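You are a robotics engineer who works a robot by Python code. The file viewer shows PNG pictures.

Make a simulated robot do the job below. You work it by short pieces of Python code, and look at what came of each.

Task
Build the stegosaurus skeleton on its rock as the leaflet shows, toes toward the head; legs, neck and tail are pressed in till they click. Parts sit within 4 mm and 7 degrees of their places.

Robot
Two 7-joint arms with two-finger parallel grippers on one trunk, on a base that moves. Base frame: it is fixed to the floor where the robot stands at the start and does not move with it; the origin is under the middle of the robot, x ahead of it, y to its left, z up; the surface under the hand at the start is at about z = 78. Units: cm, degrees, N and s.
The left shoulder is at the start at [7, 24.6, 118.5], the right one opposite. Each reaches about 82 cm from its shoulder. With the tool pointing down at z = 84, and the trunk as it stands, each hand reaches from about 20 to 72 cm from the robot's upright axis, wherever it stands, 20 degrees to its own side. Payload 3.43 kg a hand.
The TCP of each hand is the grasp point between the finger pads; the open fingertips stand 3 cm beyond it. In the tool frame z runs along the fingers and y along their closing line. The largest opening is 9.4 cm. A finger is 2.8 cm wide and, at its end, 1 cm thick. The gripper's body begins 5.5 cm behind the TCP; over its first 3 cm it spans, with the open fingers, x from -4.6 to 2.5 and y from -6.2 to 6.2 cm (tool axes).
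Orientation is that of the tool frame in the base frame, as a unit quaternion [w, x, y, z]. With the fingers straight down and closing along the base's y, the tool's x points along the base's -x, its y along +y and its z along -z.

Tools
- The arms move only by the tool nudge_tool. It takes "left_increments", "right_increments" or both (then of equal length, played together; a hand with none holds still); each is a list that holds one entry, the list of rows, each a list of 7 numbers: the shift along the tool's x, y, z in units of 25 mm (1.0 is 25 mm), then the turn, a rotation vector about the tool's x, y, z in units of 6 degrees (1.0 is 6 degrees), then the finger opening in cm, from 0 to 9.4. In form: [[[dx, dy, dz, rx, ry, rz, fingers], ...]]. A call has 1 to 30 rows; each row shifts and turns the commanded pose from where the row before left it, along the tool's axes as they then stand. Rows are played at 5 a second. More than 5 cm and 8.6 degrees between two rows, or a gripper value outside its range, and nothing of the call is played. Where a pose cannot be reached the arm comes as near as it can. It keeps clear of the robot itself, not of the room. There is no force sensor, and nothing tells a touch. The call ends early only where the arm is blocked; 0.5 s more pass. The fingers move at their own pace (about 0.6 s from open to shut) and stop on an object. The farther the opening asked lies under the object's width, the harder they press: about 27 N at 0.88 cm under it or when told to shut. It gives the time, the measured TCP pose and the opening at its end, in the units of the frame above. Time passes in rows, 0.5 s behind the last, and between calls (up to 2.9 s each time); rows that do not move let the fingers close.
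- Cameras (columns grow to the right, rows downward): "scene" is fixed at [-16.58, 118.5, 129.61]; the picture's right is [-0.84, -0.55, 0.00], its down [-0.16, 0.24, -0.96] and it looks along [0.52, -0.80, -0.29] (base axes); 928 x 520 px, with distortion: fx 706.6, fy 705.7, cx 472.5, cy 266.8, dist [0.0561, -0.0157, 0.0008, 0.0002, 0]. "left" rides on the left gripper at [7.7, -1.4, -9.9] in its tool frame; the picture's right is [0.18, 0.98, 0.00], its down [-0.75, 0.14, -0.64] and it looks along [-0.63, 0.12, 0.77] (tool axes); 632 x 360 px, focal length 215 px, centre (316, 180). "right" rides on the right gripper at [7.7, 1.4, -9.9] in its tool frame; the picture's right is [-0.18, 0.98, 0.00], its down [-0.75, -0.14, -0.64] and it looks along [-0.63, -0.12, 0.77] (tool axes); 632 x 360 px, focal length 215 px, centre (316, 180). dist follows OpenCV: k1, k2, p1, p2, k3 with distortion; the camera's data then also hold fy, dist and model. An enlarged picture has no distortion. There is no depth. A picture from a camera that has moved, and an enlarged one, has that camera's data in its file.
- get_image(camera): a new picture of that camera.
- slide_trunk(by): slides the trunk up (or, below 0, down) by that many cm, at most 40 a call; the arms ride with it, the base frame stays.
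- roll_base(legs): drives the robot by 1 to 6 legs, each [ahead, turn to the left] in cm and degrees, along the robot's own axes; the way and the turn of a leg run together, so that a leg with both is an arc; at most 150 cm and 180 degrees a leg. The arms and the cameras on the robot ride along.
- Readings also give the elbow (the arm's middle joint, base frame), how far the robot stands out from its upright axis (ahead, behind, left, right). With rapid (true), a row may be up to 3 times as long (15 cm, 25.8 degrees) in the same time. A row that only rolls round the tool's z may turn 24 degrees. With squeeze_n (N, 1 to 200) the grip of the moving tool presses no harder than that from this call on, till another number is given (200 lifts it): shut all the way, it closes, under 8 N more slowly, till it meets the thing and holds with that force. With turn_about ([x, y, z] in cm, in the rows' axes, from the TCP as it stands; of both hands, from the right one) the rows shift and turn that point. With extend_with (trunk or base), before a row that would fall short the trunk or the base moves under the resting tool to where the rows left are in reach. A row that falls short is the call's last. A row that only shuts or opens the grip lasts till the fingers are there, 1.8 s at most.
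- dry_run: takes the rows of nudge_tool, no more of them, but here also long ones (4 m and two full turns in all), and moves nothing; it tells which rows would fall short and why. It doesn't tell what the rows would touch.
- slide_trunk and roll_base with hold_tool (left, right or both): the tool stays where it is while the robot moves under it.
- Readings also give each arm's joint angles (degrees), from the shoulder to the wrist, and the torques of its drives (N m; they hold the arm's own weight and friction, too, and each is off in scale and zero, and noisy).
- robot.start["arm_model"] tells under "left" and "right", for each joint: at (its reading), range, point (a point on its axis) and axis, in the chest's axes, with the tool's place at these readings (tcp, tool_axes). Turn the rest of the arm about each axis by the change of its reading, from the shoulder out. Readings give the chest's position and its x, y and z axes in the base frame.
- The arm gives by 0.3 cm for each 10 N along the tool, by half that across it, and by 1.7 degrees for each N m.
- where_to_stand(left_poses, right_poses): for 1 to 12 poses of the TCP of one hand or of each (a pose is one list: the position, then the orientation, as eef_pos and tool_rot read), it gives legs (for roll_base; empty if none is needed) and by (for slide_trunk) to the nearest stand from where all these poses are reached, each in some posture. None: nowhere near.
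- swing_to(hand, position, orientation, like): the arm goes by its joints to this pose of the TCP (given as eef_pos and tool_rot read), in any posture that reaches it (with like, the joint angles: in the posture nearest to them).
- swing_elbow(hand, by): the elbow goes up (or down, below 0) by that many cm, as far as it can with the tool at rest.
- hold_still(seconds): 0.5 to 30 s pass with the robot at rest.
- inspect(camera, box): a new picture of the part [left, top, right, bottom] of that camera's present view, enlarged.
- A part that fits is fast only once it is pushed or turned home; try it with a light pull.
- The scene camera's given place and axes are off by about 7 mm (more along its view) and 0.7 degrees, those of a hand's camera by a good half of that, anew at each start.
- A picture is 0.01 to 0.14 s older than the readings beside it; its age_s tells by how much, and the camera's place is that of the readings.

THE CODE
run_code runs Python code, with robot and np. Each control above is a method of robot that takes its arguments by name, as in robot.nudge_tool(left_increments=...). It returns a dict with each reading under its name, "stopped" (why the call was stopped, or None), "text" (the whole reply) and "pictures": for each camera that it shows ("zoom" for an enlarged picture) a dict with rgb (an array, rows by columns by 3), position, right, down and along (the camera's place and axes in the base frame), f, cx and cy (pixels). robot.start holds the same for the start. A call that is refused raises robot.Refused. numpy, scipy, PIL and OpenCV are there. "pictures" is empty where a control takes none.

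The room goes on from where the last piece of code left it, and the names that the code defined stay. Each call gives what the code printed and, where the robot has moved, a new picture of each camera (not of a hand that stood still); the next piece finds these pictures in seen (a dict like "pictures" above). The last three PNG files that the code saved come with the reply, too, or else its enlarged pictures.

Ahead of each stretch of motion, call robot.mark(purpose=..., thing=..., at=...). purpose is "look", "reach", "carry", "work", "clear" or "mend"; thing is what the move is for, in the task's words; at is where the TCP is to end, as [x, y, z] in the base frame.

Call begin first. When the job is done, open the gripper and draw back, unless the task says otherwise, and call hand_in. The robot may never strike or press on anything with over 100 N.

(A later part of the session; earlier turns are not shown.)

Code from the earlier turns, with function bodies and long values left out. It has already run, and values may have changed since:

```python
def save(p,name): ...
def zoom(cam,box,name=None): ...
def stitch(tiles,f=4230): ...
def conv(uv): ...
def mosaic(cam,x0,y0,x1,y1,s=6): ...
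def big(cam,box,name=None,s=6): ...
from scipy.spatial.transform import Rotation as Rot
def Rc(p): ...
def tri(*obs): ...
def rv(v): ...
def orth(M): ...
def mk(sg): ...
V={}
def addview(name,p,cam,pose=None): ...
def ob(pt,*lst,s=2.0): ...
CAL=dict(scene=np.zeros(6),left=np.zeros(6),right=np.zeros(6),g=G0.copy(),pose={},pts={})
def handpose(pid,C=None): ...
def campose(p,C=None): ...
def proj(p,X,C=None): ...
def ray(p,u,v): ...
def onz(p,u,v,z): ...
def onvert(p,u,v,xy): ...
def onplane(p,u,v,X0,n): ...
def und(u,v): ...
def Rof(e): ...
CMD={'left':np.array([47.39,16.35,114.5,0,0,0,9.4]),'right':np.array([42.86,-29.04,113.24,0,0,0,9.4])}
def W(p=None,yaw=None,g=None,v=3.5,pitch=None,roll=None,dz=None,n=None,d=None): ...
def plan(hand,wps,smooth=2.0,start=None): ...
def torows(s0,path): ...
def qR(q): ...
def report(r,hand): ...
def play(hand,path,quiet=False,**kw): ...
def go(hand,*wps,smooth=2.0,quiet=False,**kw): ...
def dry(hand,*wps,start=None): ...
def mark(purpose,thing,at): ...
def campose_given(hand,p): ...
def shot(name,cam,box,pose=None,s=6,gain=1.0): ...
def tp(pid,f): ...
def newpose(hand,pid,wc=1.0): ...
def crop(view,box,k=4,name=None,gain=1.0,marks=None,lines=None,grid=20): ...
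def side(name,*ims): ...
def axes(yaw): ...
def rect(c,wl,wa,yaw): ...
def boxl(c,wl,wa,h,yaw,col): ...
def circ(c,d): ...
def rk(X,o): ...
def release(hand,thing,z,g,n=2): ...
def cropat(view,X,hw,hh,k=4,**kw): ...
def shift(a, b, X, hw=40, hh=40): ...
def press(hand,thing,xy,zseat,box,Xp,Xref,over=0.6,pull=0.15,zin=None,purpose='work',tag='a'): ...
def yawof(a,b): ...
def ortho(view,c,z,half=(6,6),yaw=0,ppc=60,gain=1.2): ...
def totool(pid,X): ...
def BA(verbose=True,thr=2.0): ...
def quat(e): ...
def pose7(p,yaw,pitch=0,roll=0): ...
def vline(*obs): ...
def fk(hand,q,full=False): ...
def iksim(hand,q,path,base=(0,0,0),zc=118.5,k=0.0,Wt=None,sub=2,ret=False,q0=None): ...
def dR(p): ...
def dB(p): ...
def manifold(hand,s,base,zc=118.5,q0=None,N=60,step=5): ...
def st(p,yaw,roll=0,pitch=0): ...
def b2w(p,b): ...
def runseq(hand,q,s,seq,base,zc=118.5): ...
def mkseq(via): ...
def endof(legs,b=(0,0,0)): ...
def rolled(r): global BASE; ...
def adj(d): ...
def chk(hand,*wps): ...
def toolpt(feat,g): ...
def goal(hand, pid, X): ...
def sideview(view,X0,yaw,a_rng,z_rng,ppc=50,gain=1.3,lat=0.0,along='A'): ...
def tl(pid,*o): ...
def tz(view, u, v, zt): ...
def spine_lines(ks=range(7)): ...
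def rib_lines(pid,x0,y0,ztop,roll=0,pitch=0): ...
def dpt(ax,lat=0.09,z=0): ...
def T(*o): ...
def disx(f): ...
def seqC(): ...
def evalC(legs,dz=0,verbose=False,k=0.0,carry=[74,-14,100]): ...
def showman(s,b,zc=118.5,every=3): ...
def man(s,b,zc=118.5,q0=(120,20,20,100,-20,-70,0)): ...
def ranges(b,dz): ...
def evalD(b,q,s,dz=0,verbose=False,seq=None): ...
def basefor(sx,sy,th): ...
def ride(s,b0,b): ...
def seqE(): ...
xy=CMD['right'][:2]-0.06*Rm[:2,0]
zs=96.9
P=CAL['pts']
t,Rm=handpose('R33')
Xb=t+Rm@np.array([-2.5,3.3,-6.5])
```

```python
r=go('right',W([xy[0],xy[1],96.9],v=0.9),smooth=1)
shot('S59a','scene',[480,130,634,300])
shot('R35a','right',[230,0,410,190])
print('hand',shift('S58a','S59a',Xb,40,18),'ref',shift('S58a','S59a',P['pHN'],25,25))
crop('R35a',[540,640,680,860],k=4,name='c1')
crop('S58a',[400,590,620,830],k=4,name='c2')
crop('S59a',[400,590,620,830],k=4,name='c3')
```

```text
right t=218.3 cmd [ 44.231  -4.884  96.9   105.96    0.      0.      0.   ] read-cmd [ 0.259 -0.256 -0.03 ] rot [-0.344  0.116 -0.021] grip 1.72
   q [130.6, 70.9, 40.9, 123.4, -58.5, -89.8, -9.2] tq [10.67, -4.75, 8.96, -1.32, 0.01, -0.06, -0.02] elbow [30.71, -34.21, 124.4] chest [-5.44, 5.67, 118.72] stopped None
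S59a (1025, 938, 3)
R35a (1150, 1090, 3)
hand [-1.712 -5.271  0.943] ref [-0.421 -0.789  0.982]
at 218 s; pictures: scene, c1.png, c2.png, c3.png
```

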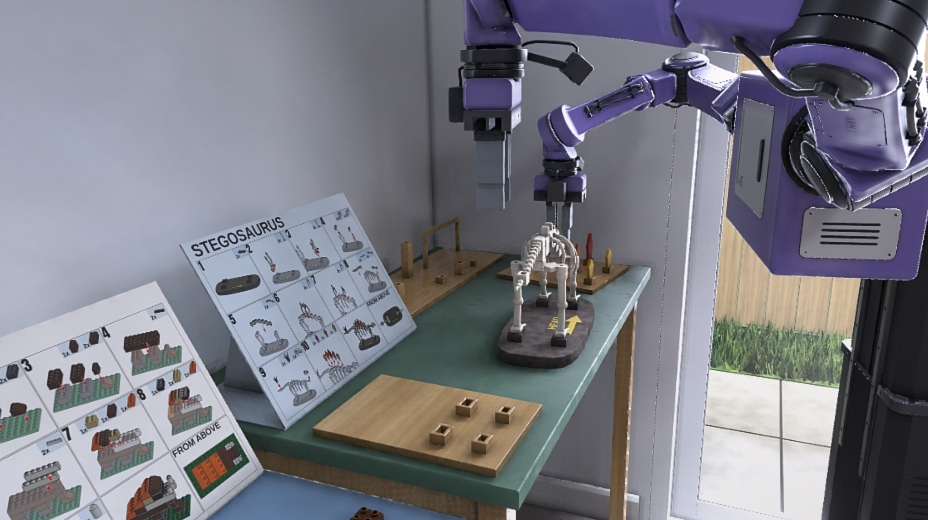

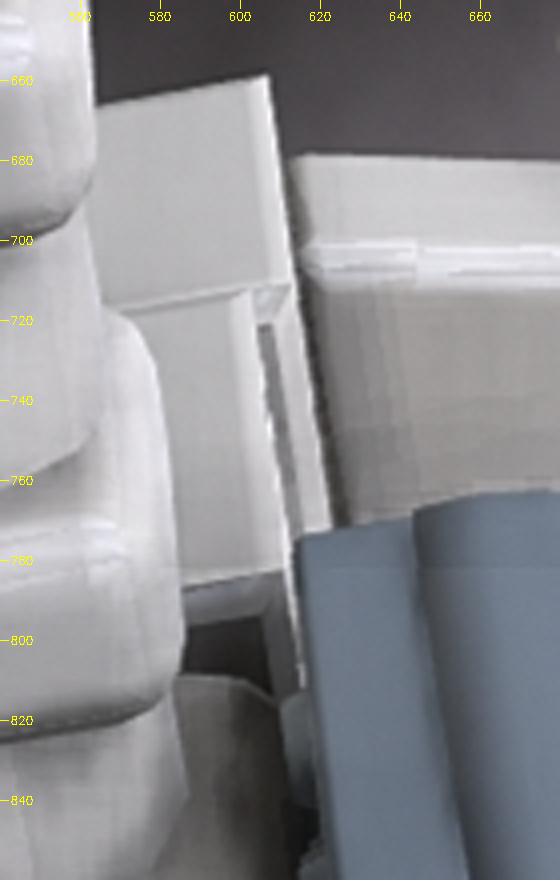

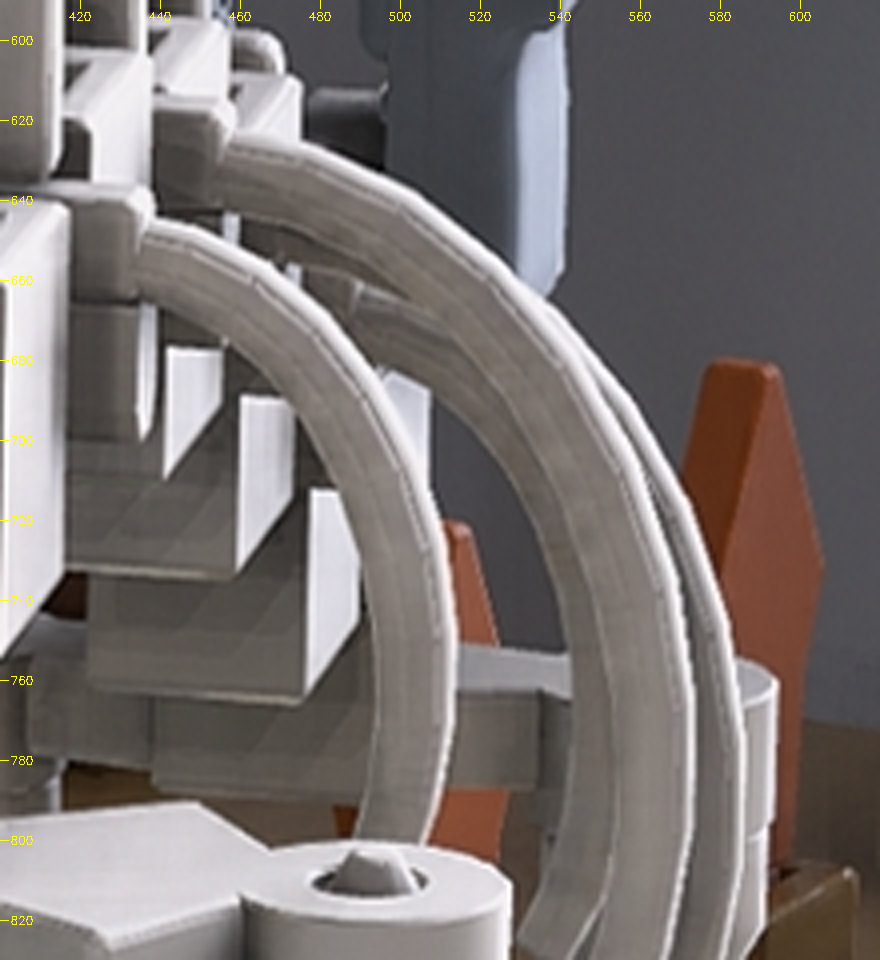

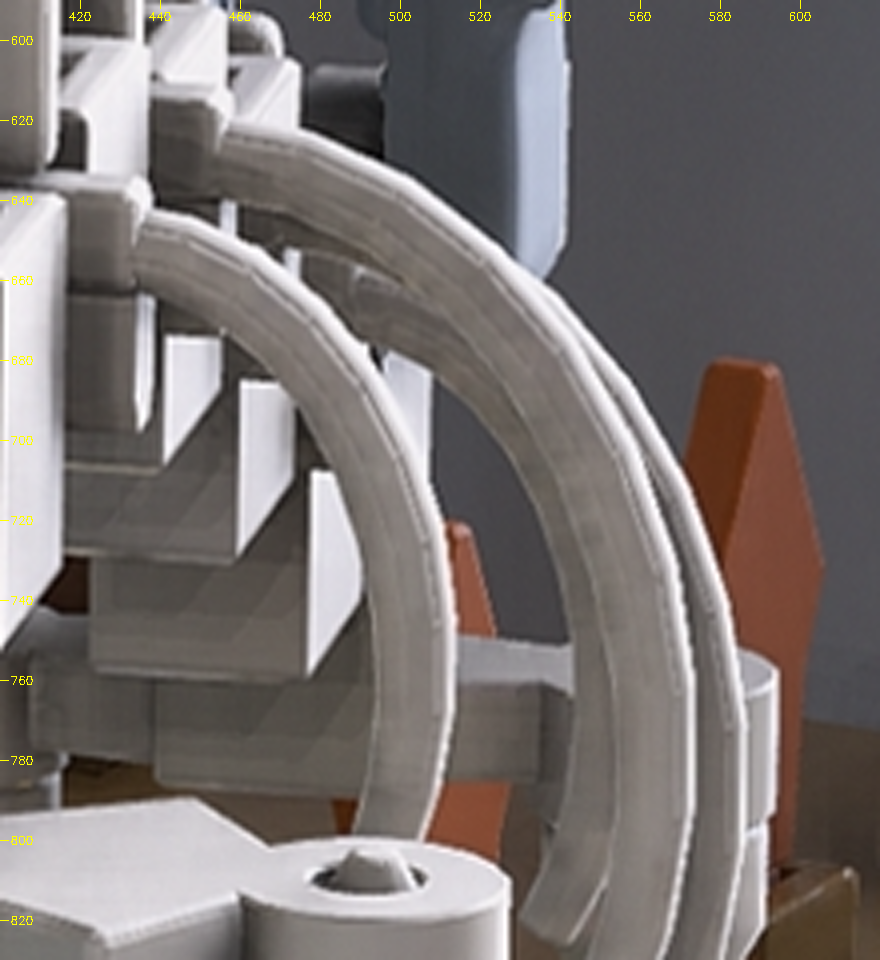

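```python
ob('k1',('S_far',1077,219),('R0',294.5,721),('R20b',708,214)); ob('k2',('S_far',1108,205),('R0',247,727))
ob('k3',('S_far',1161,231),('R0',278,664)); ob('k4',('S_far',1191,217),('R0',227.5,672))
ob('o1',('S_far',1222,302),('R0',481,488),('L14b',348,510)); ob('o2',('S_far',1300,263),('R0',331,514))
ob('y1',('S_far',1375,355),('R0',465.5,332)); ob('y2',('S_far',1486,293),('R0',222.5,379))
BA(verbose=False);P=CAL['pts']
SPK=np.mean([P['k%d'%i] for i in (1,2,3,4)],axis=0); print(SPK)
OFF=np.array([0.2,-0.24,0.03])
mark('clear','neck',[xy[0],xy[1],103])
r=go('right',W([xy[0],xy[1],96.55],v=0.5),W(g=4.2,n=2),W([xy[0],xy[1],99.5],v=1.8),W([xy[0],xy[1],102.5],v=3),smooth=1)
newpose('right','R36')
shot('R36a','right',[230,0,410,190],pose='R36')
shot('S60a','scene',[480,130,634,300])
```

```text
out ('L11b', 'pFN', 208, 94, 2.0) [0.58  4.296]
  out ('R2b', 'pHN', 608, 290, 2.0) [-0.305 -4.334]
  out ('R9a', 'd3', 406, 524, 2.0) [ 1.633 -4.057]
  out ('R13a', 'pFF', 123, 35, 2.0) [ 1.362 -4.384]
[ 63.286 -37.985  85.317]
right t=220.2 cmd [ 44.231  -4.884 102.5   105.96    0.      0.      4.2  ] read-cmd [ 0.419 -0.246  0.01 ] rot [-0.275  0.207 -0.021] grip 4.18
   q [139.1, 71.1, 41.8, 123.3, -48.2, -98.6, -6.9] tq [9.66, -5.55, 8.29, -2.16, 0.11, -0.15, -0.05] elbow [29.94, -34.89, 125.83] chest [-5.43, 5.66, 118.73] stopped None
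R36 cam-cmd [ 0.31  -0.27  -0.057] read-cmd [ 0.419 -0.246  0.01 ] rot [-0.32   0.187 -0.053]
R36a (1150, 1090, 3)
S60a (1025, 938, 3)
at 220 s; pictures: scene, right, R36a.png, S60a.png
```

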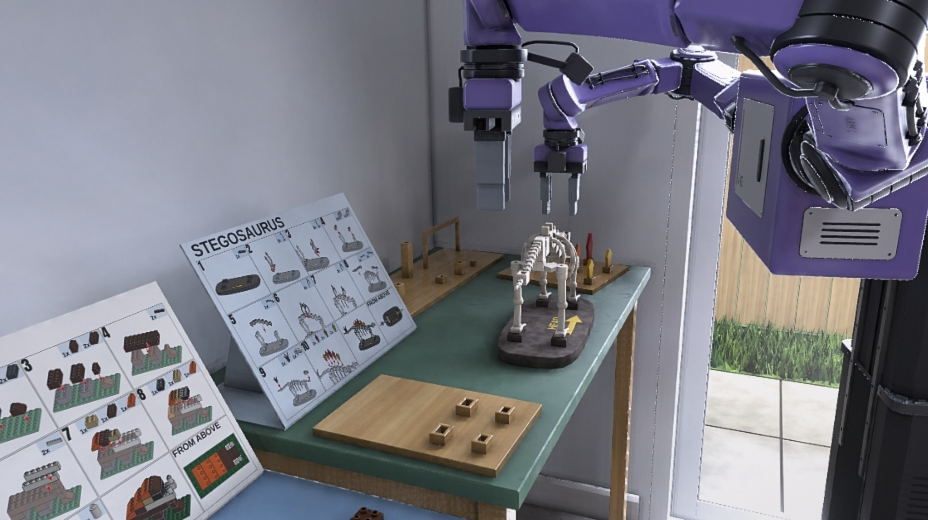

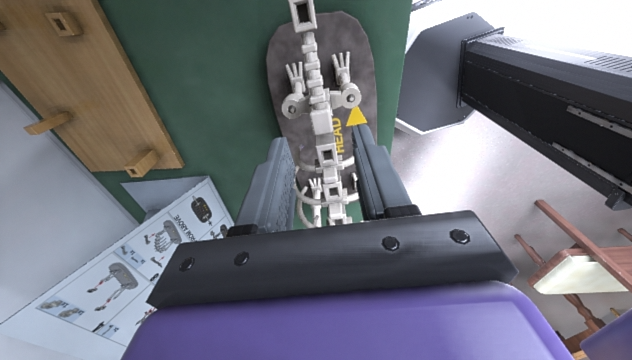

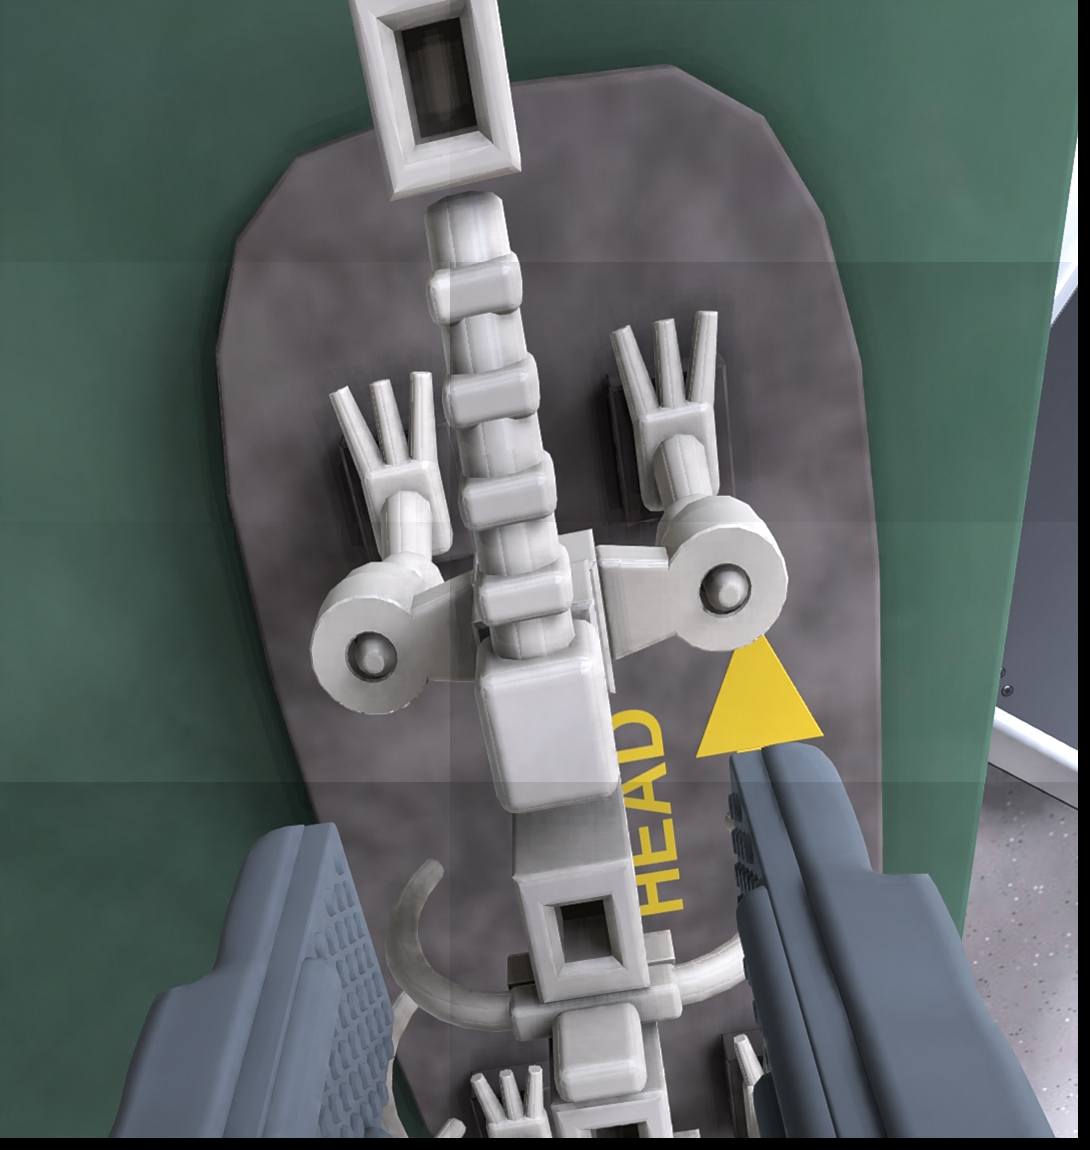

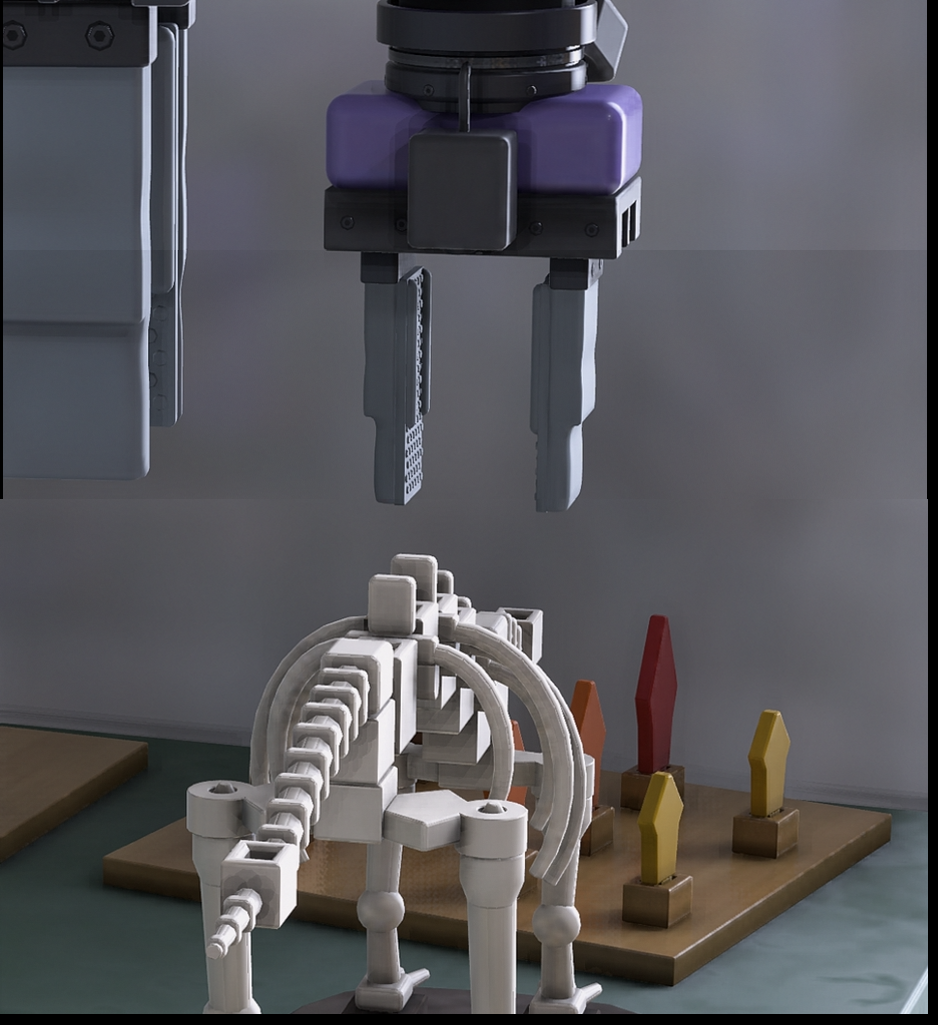

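```python
for k,uv in zip(['b1','b2','b3','b4'],[(347,221),(402,224),(535,228),(592,229)]): ob('T:R36:'+k,('S60a',)+uv)
ob('pFN',('R36a',728,589)); ob('pFF',('R36a',372,657)); ob('aR',('R36a',824,735)); ob('aL',('R36a',696,757))
ob('nS',('R36a',437,85),('S60a',520,613))
BA(verbose=False);P=CAL['pts']; t,Rm=handpose('R36'); print(t,t-CMD['right'][:3],P['nS'],rk(P['nS'],dpt(0)))
for uv in [(391,201),(521,171),(375,14),(409,150),(496,141)]: print(rk(onz(V['R36a'],*uv,93.85),dpt(0)))
for uv in [(541,904),(619,892),(630,963),(553,974)]: print('d5',rk(onz(V['R36a'],*uv,95.45),dpt(0)))
print(shift('S56a','S60a',P['pFN'],25,25), shift('S56a','S60a',dpt(9.6,z=96),25,25))
H=SPK[:2]-OFF[:2]
wp=[W([54,-16,102],yaw=55,v=4.2),W([61.5,-31,96],yaw=5,g=4.6,v=4.2),W([H[0],H[1],92.5],yaw=0,v=3),W([H[0],H[1],90],v=1.6)]
chk('right',*wp); pa=plan('right',wp); print(len(pa))
def handwall(s):
    Rm=Rof(s[3:6]); pts=[[10.3,y,z] for y in(-1.2,4) for z in(-9,-13)]+[[x,y,z] for x in(-2.5,2.5) for y in(-6.2,6.2) for z in (-5.5,-11)]+[[-4.6,y,z] for y in(-2,2) for z in(-5.5,-10)]
    return min(dR(s[:3]+Rm@np.array(p)) for p in pts)
print(np.round([handwall(s) for s in pa],1))
```

```text
out ('L11b', 'pFN', 208, 94, 2.0) [0.606 4.275]
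  out ('R2b', 'pHN', 608, 290, 2.0) [-0.29  -4.355]
  out ('R9a', 'd3', 406, 524, 2.0) [ 1.63  -4.067]
  out ('R13a', 'pFF', 123, 35, 2.0) [ 1.232 -4.889]
[ 44.496  -5.088 102.551] [ 0.265 -0.205  0.051] [ 46.397 -12.19   93.906] [-0.038 26.587 93.906]
[ 0.757 25.619 93.85 ]
[-0.818 25.619 93.85 ]
[ 0.508 27.32  93.85 ]
[ 0.429 26.06  93.85 ]
[-0.585 25.954 93.85 ]
d5 [ 0.553 16.66  95.45 ]
d5 [-0.646 16.647 95.45 ]
d5 [-0.64  15.327 95.45 ]
d5 [ 0.591 15.347 95.45 ]
[ 0.049 -0.408  0.991] [ 0.195 -0.927  0.995]
   path [113.  70.  32.  54. -38. -79.  20.] minmargin [ 27.  66. 106.  21. 112.  61. 137.] elbow [ 32. -34. 121.] wall 15.5 zmin 121.0 err 0.0
20
[33.6 32.5 30.6 28.9 27.4 26.  24.8 23.6 22.2 20.3 17.9 15.5 13.3 11.2  8.5  5.9  3.7  2.5  2.4  2.4]
at 220 s; pictures: none, as the robot has not moved
```

```python
mark('reach','spikes',[H[0],H[1],85.5])
wp=[W([54,-16,102],yaw=55,v=4.2),W([61.5,-31,96],yaw=5,g=4.6,v=4.2),W([H[0],H[1]+0.6,92.5],yaw=0,v=2.6),W([H[0],H[1],90],v=1.3)]
r=go('right',*wp)
newpose('right','R37')
shot('R37a','right',[240,40,400,190],pose='R37')
shot('S61a','scene',[480,150,634,290])
```

```text
right t=224.8 cmd [ 63.086 -37.745  90.      0.      0.      0.      4.6  ] read-cmd [ 0.314 -0.285 -0.02 ] rot [-0.344  0.458  0.344] grip 4.61
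   q [113.0, 68.9, 31.0, 52.4, -36.2, -79.8, 18.9] tq [10.14, -6.36, 5.92, -4.26, 0.11, 0.04, -0.15] elbow [32.25, -33.57, 120.55] chest [-5.5, 5.79, 118.38] stopped None
R37 cam-cmd [ 0.431 -0.43   0.01 ] read-cmd [ 0.314 -0.285 -0.02 ] rot [-0.253  0.468  0.373]
R37a (910, 970, 3)
S61a (846, 938, 3)
at 225 s; pictures: scene, right, R37a.png, S61a.png
```

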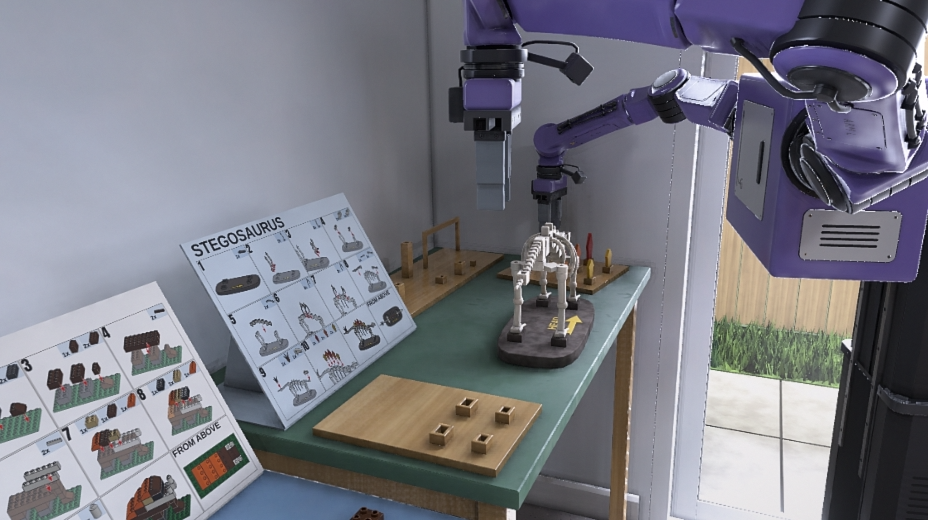

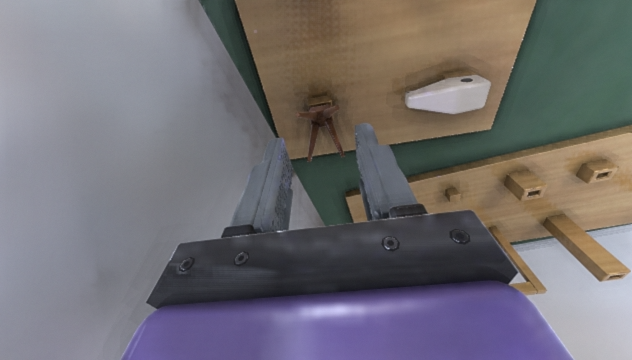

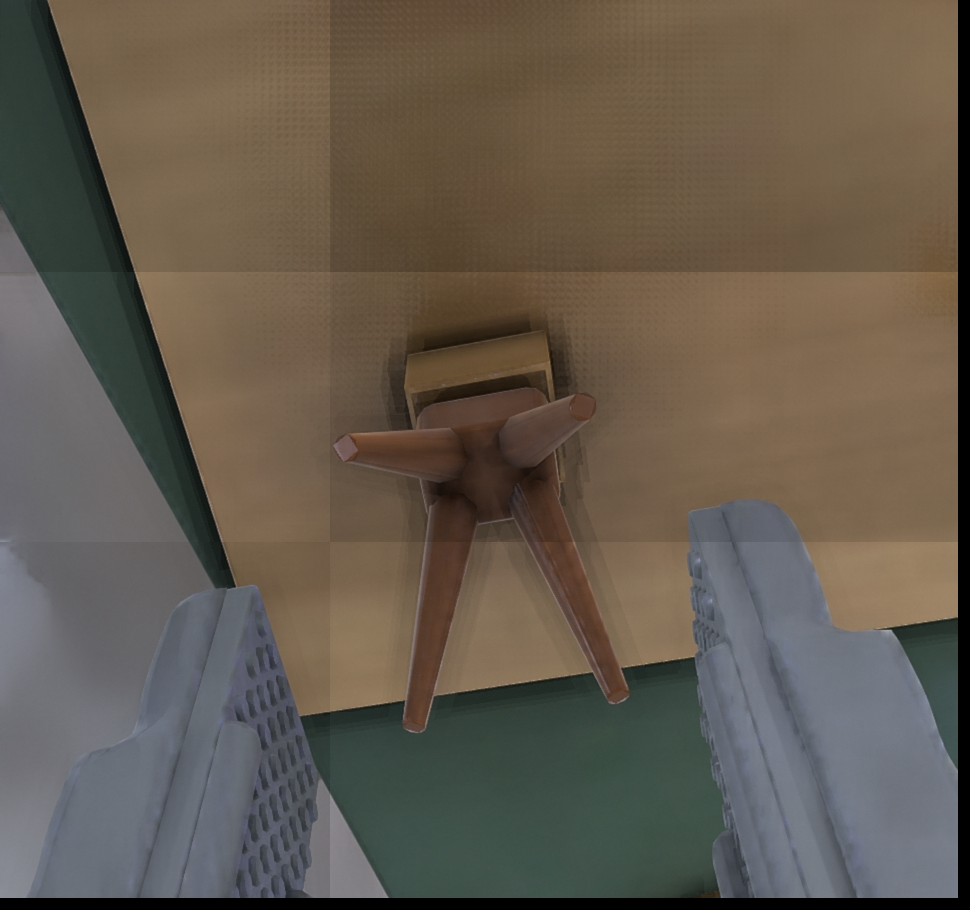

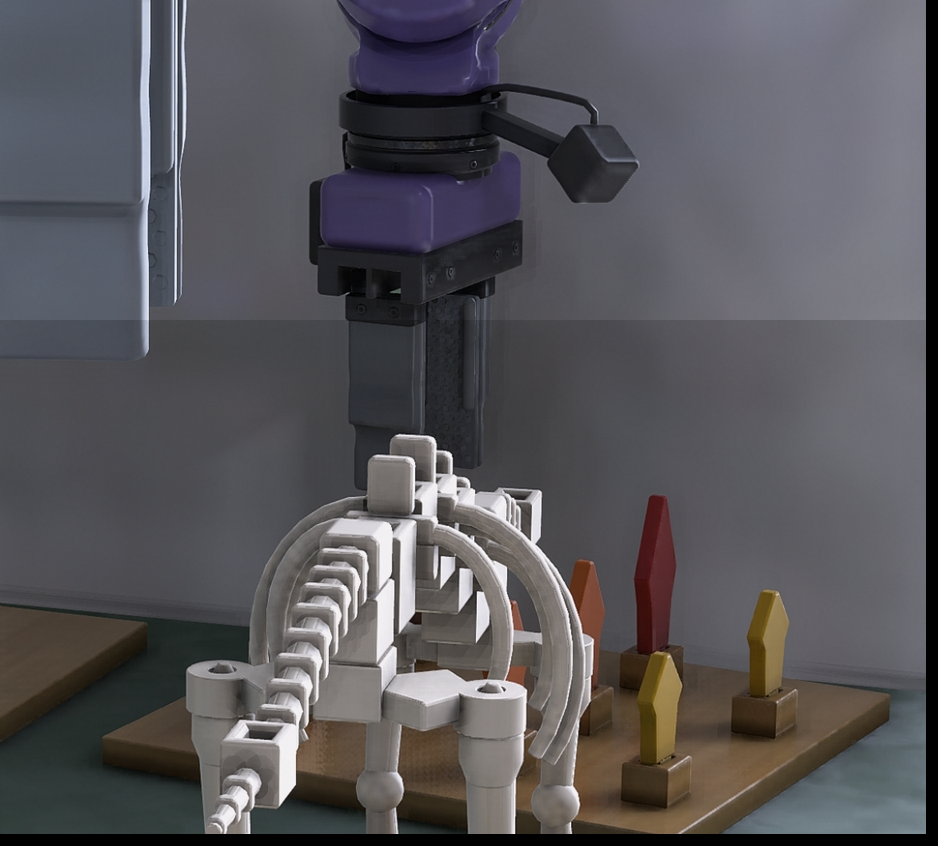

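```python
shot('R37b','right',[385,50,510,135],pose='R37')
print([k for k in CAL.keys()])
print({k:np.round(v,2) for k,v in (CAL.get('tf') or CAL.get('feat') or {}).items()})
ob('k4',('R37a',346,448)); ob('k3',('R37a',583,407)); ob('k2',('R37a',414,726)); ob('k1',('R37a',618,695))
BA(verbose=False);P=CAL['pts']; t,Rm=handpose('R37'); print(t,t-CMD['right'][:3], np.degrees(Rot.from_matrix(Rof(CMD['right'][3:6]).T@Rm).as_rotvec()))
K=[totool('R37',P['k%d'%i]) for i in (1,2,3,4)]; print(np.round(K,2),np.mean(K,0))
for uv in [(406,354),(546,331)]: print(totool('R37',onz(V['R37a'],*uv,79.11)))
for uv in [(405,391),(550,367)]: print(totool('R37',onz(V['R37a'],*uv,80.72)))
crop('R37a',[380,310,620,560],k=4,name='c1')
```

```text
R37b (520, 760, 3)
['scene', 'left', 'right', 'g', 'pose', 'pts', 'sd']
{}
  out ('L11b', 'pFN', 208, 94, 2.0) [0.598 4.248]
  out ('R2b', 'pHN', 608, 290, 2.0) [-0.297 -4.405]
  out ('R9a', 'd3', 406, 524, 2.0) [ 1.637 -4.064]
  out ('R13a', 'pFF', 123, 35, 2.0) [ 1.204 -4.908]
[ 63.355 -38.011  90.013] [ 0.27  -0.267  0.013] [ 0.255  0.465 -0.372]
[[-1.94  1.44  4.67]
 [-1.93 -1.33  4.67]
 [ 2.01  1.47  4.73]
 [ 2.04 -1.31  4.73]] [0.046 0.068 4.701]
[ 0.904 -1.036 10.916]
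[ 0.852  1.2   10.905]
[ 0.91  -0.998  9.305]
[0.869 1.178 9.296]
at 225 s; pictures: R37b.png, c1.png
```

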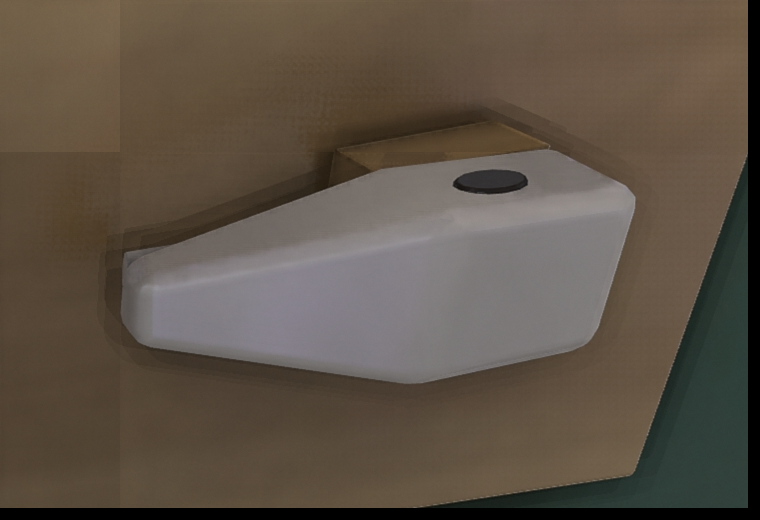

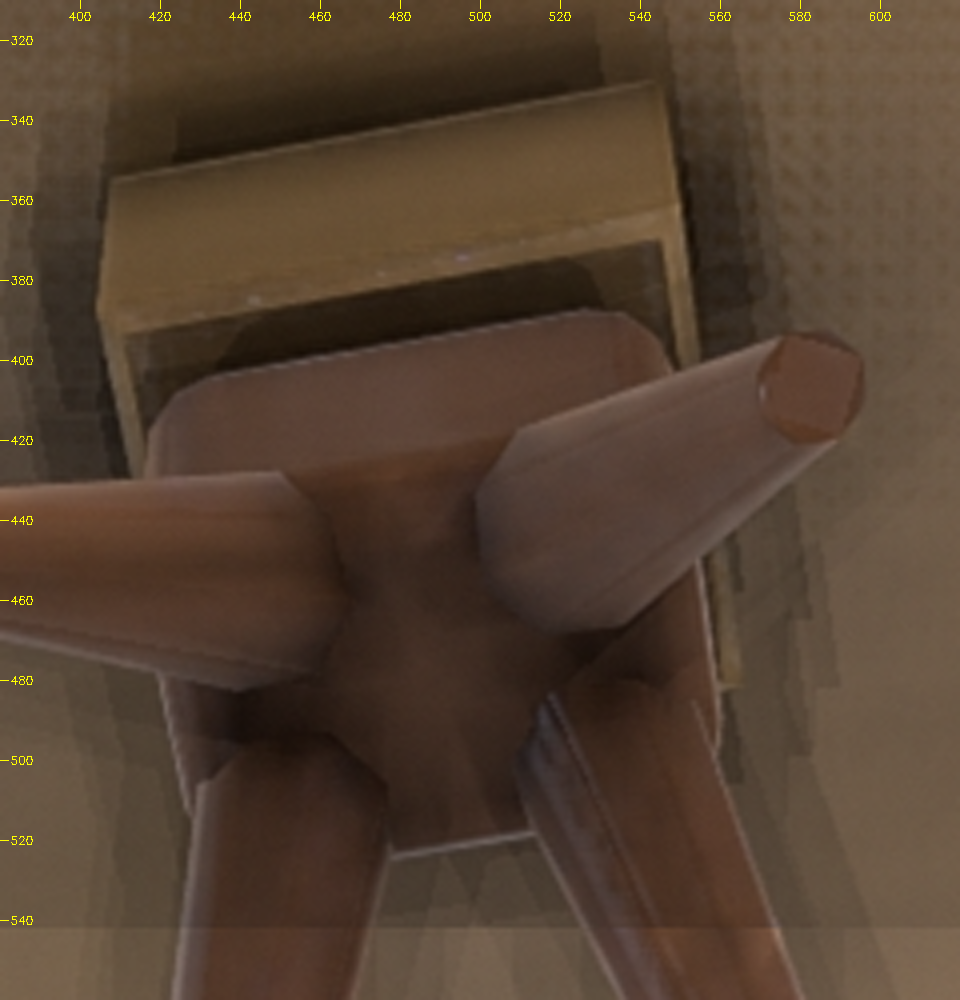

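```python
SPK=np.mean([P['k%d'%i] for i in (1,2,3,4)],axis=0)
g=goal('right','R37',[SPK[0]-0.01,SPK[1],85.5]); print(SPK,g)
mark('reach','spikes',list(g))
r=go('right',W([g[0],g[1],87.6],yaw=-0.3,v=1.3),W(g,v=1.1),W(n=1),W(g=3.1,n=1),W(g=0,n=1),W(n=2),smooth=1)
newpose('right','R38')
shot('R38a','right',[250,70,390,215],pose='R38')
```

```text
[ 63.271 -37.965  85.312] [ 62.992 -37.698  85.487]
right t=227.7 cmd [ 62.992 -37.698  85.487  -0.3     0.      0.      0.   ] read-cmd [ 0.428 -0.152  0.183] rot [-0.114  0.344  0.071] grip 2.64
   q [102.4, 65.5, 32.2, 47.8, -31.1, -73.1, 13.9] tq [11.0, -2.98, 4.57, -4.24, 0.02, -0.05, -0.1] elbow [33.9, -31.9, 118.95] chest [-5.5, 5.79, 118.38] stopped None
R38 cam-cmd [ 0.431 -0.254  0.039] read-cmd [ 0.428 -0.152  0.183] rot [-0.08   0.416  0.131]
R38a (880, 850, 3)
at 228 s; pictures: scene, right, R38a.png
```

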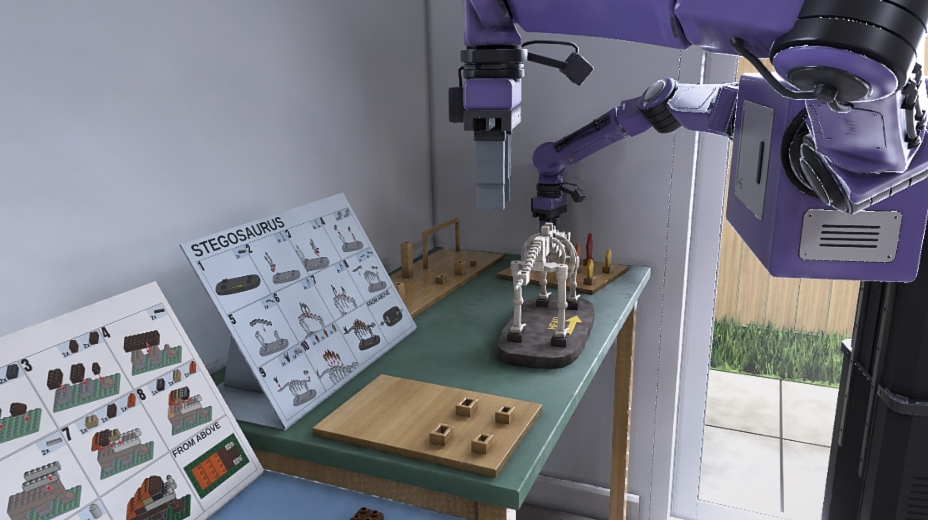

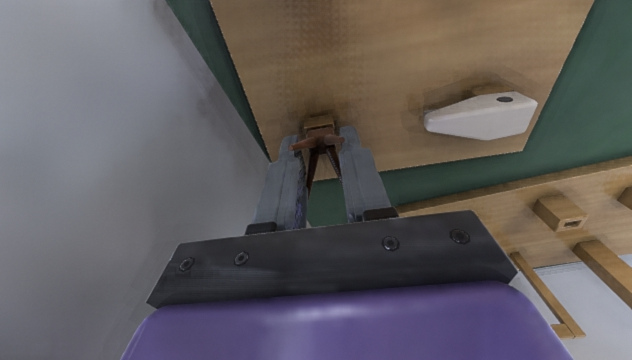

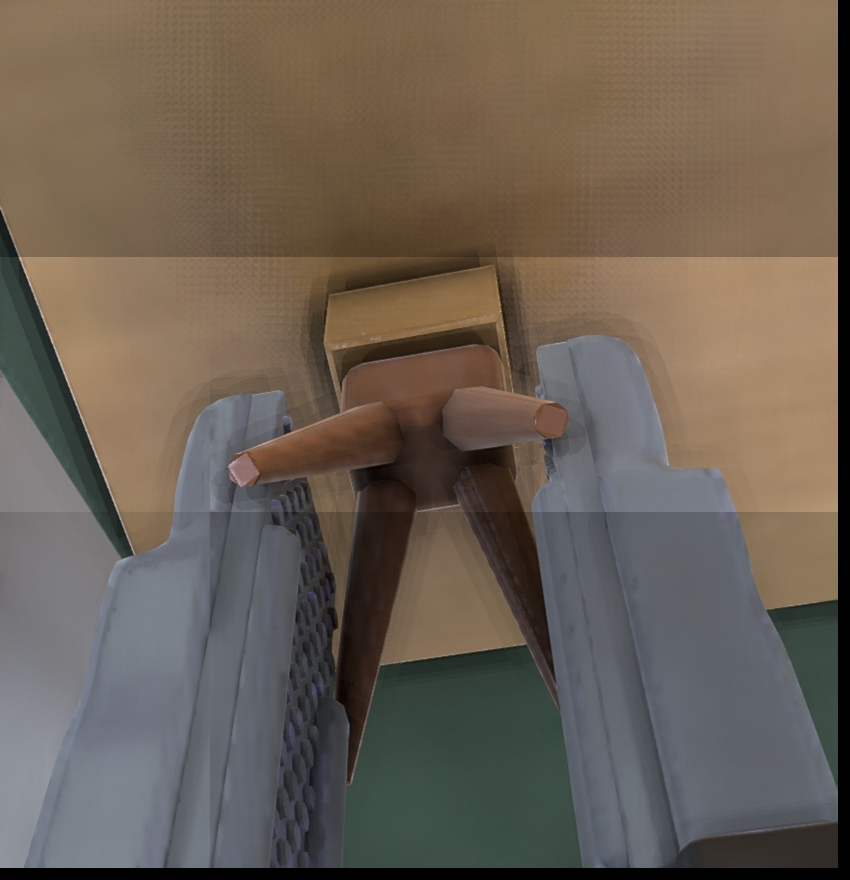

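```python
shot('R38b','right',[410,65,550,155],pose='R38')
ob('k4',('R38a',244,469)); ob('k3',('R38a',551,420))
BA(verbose=False);P=CAL['pts']; t,Rm=handpose('R38'); print(t,t-CMD['right'][:3], totool('R38',SPK), totool('R38',[SPK[0],SPK[1],80.75]))
mark('carry','spikes',[35.5,25.3,101.4])
r=go('right',W(dz=1.8,v=0.9),W([g[0]-0.3,g[1]+2.5,92],v=2.4),smooth=1)
newpose('right','R39')
shot('R39a','right',[250,70,390,215],pose='R39')
shot('S62a','scene',[480,150,634,290])
```

```text
R38b (550, 850, 3)
  out ('L11b', 'pFN', 208, 94, 2.0) [0.59  4.223]
  out ('R2b', 'pHN', 608, 290, 2.0) [-0.303 -4.471]
  out ('R9a', 'd3', 406, 524, 2.0) [ 1.645 -4.062]
  out ('R13a', 'pFF', 123, 35, 2.0) [ 1.171 -4.924]
[ 63.305 -37.934  85.581] [ 0.313 -0.236  0.094] [ 0.031 -0.03   0.269] [-0.002 -0.024  4.831]
right t=229.4 cmd [ 62.692 -35.198  92.     -0.3     0.      0.      0.   ] read-cmd [ 0.368 -0.212  0.17 ] rot [-0.229  0.23   0.185] grip 2.64
   q [119.3, 71.9, 32.3, 60.4, -42.9, -82.7, 27.5] tq [10.62, -7.21, 6.54, -2.91, 0.01, -0.15, -0.02] elbow [31.37, -34.43, 121.59] chest [-5.42, 5.67, 118.83] stopped None
R39 cam-cmd [ 0.399 -0.264  0.059] read-cmd [ 0.368 -0.212  0.17 ] rot [-0.192  0.244  0.15 ]
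R39a (880, 850, 3)
S62a (846, 938, 3)
at 229 s; pictures: scene, right, R38b.png, R39a.png, S62a.png
```

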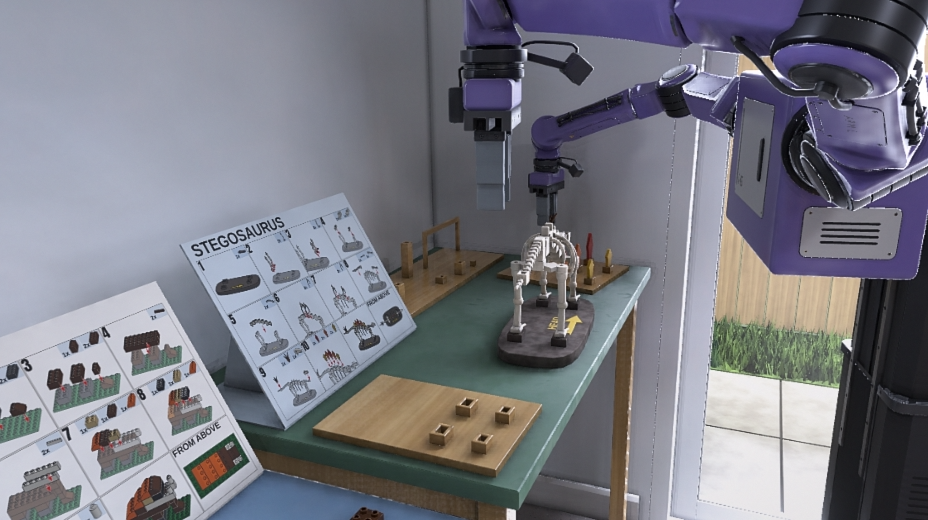

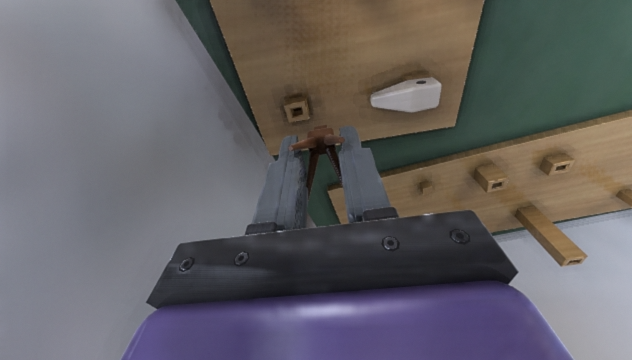

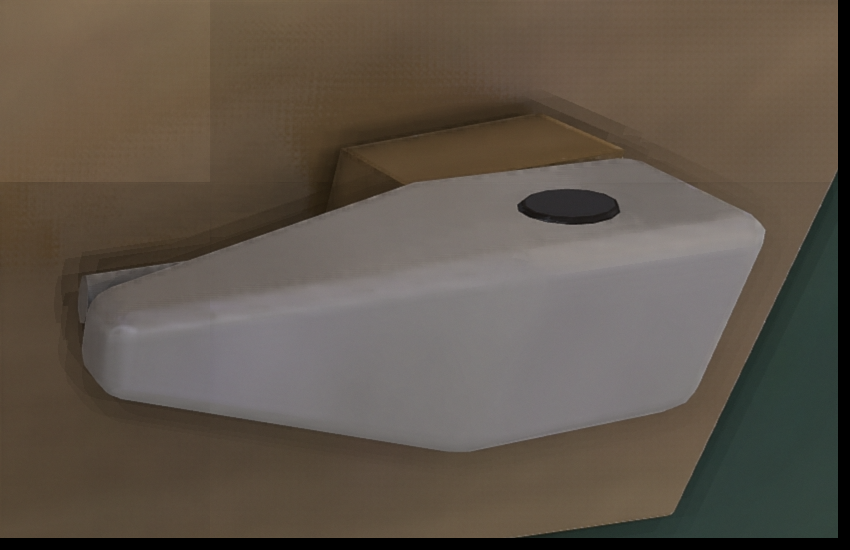

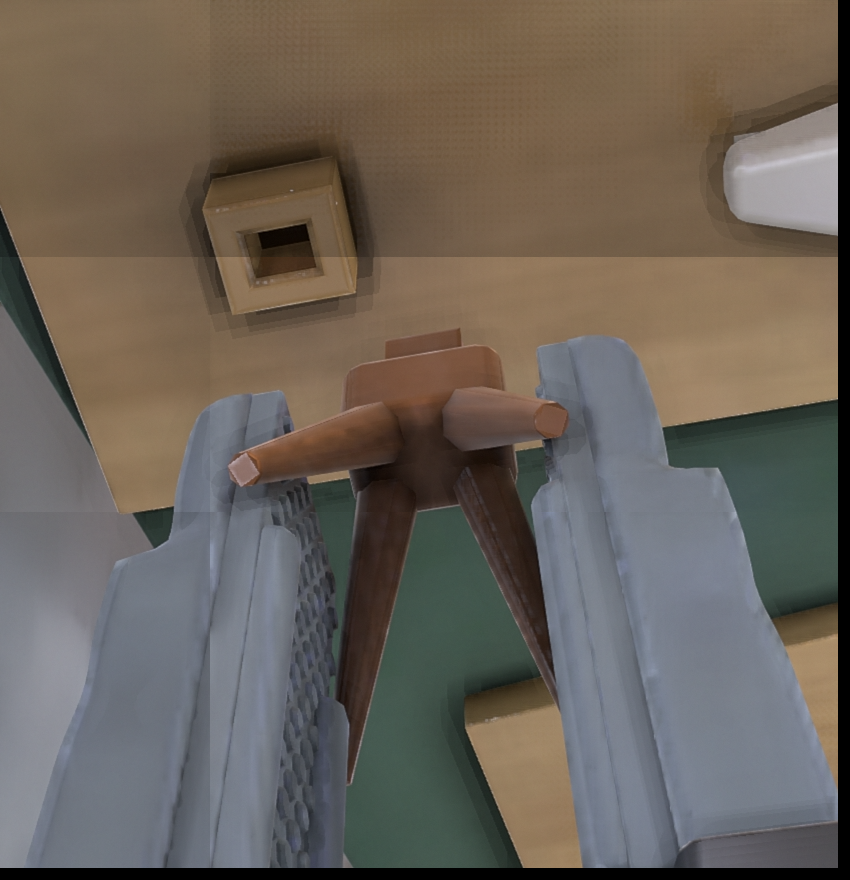

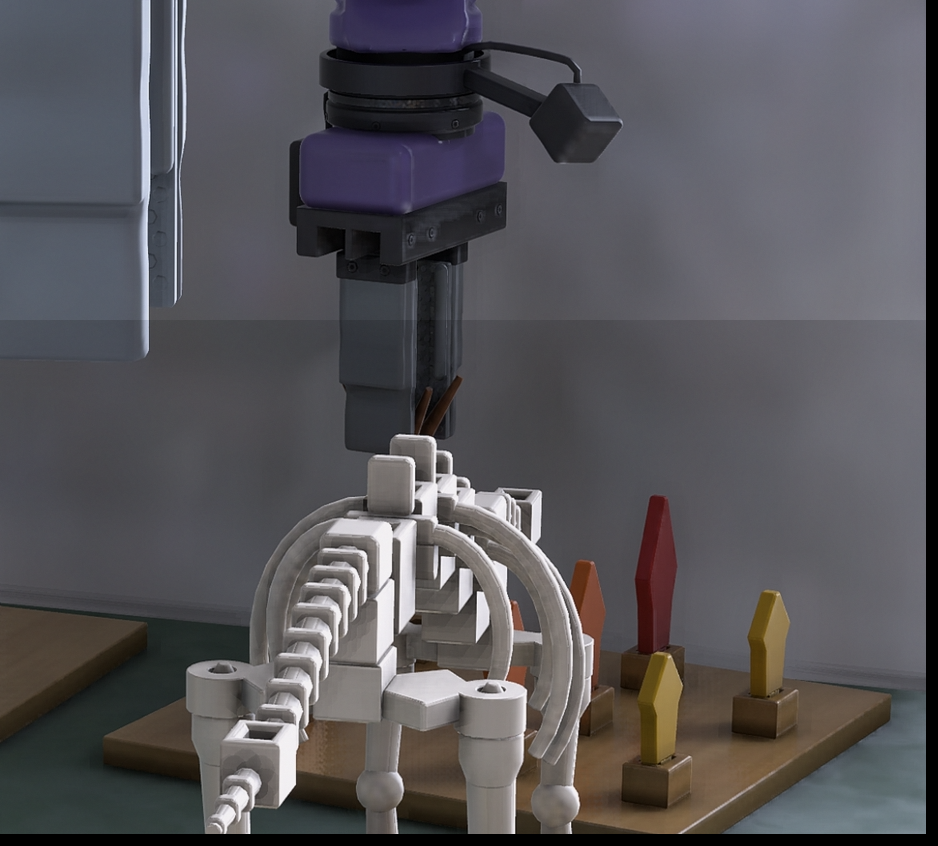

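```python
print(tz('R39a',386,342,6.0),tz('R39a',460,329,6.0))
OFF=np.array([0.2,-0.22,0.07])
tS=P['tS'].copy(); print(tS)
H=tS-OFF+np.array([0,0,4.8+2.1])
wp=[W([57,-14,101],yaw=6,v=4.3),W([47,17,105.5],yaw=14,v=4.3),W([H[0]+1.5,H[1]+0.3,105.2],yaw=15.9,v=3),W(H,v=1.0)]
chk('right',*wp); print(len(plan('right',wp)))
r=go('right',*wp)
newpose('right','R40')
shot('R40a','right',[250,50,400,200],pose='R40')
shot('S63a','scene',[470,170,624,310])
```

```text
[ 0.296 -0.467  6.   ] [0.298 0.522 6.   ]
[35.689 25.113 96.672]
   path [128.   8.  56.  95. -29. -76.  95.] minmargin [ 32.  31.  91.  42. 113.  72.  77.] elbow [ 33.  -6. 135.] wall 16.7 zmin 122.0 err 0.0
22
right t=234.4 cmd [ 35.489  25.333 103.502  15.9     0.      0.      0.   ] read-cmd [ 0.221 -0.353 -0.032] rot [ 0.082  0.243 -0.029] grip 2.64
   q [129.0, 7.5, 54.5, 95.3, -27.8, -75.2, 94.1] tq [13.83, 4.14, 6.47, -4.57, 0.07, 0.0, 0.0] elbow [33.02, -5.73, 135.5] chest [-5.44, 5.63, 118.75] stopped None
R40 cam-cmd [ 0.156 -0.235 -0.107] read-cmd [ 0.221 -0.353 -0.032] rot [0.122 0.333 0.012]
R40a (910, 910, 3)
S63a (846, 938, 3)
at 234 s; pictures: scene, right, R40a.png, S63a.png
```

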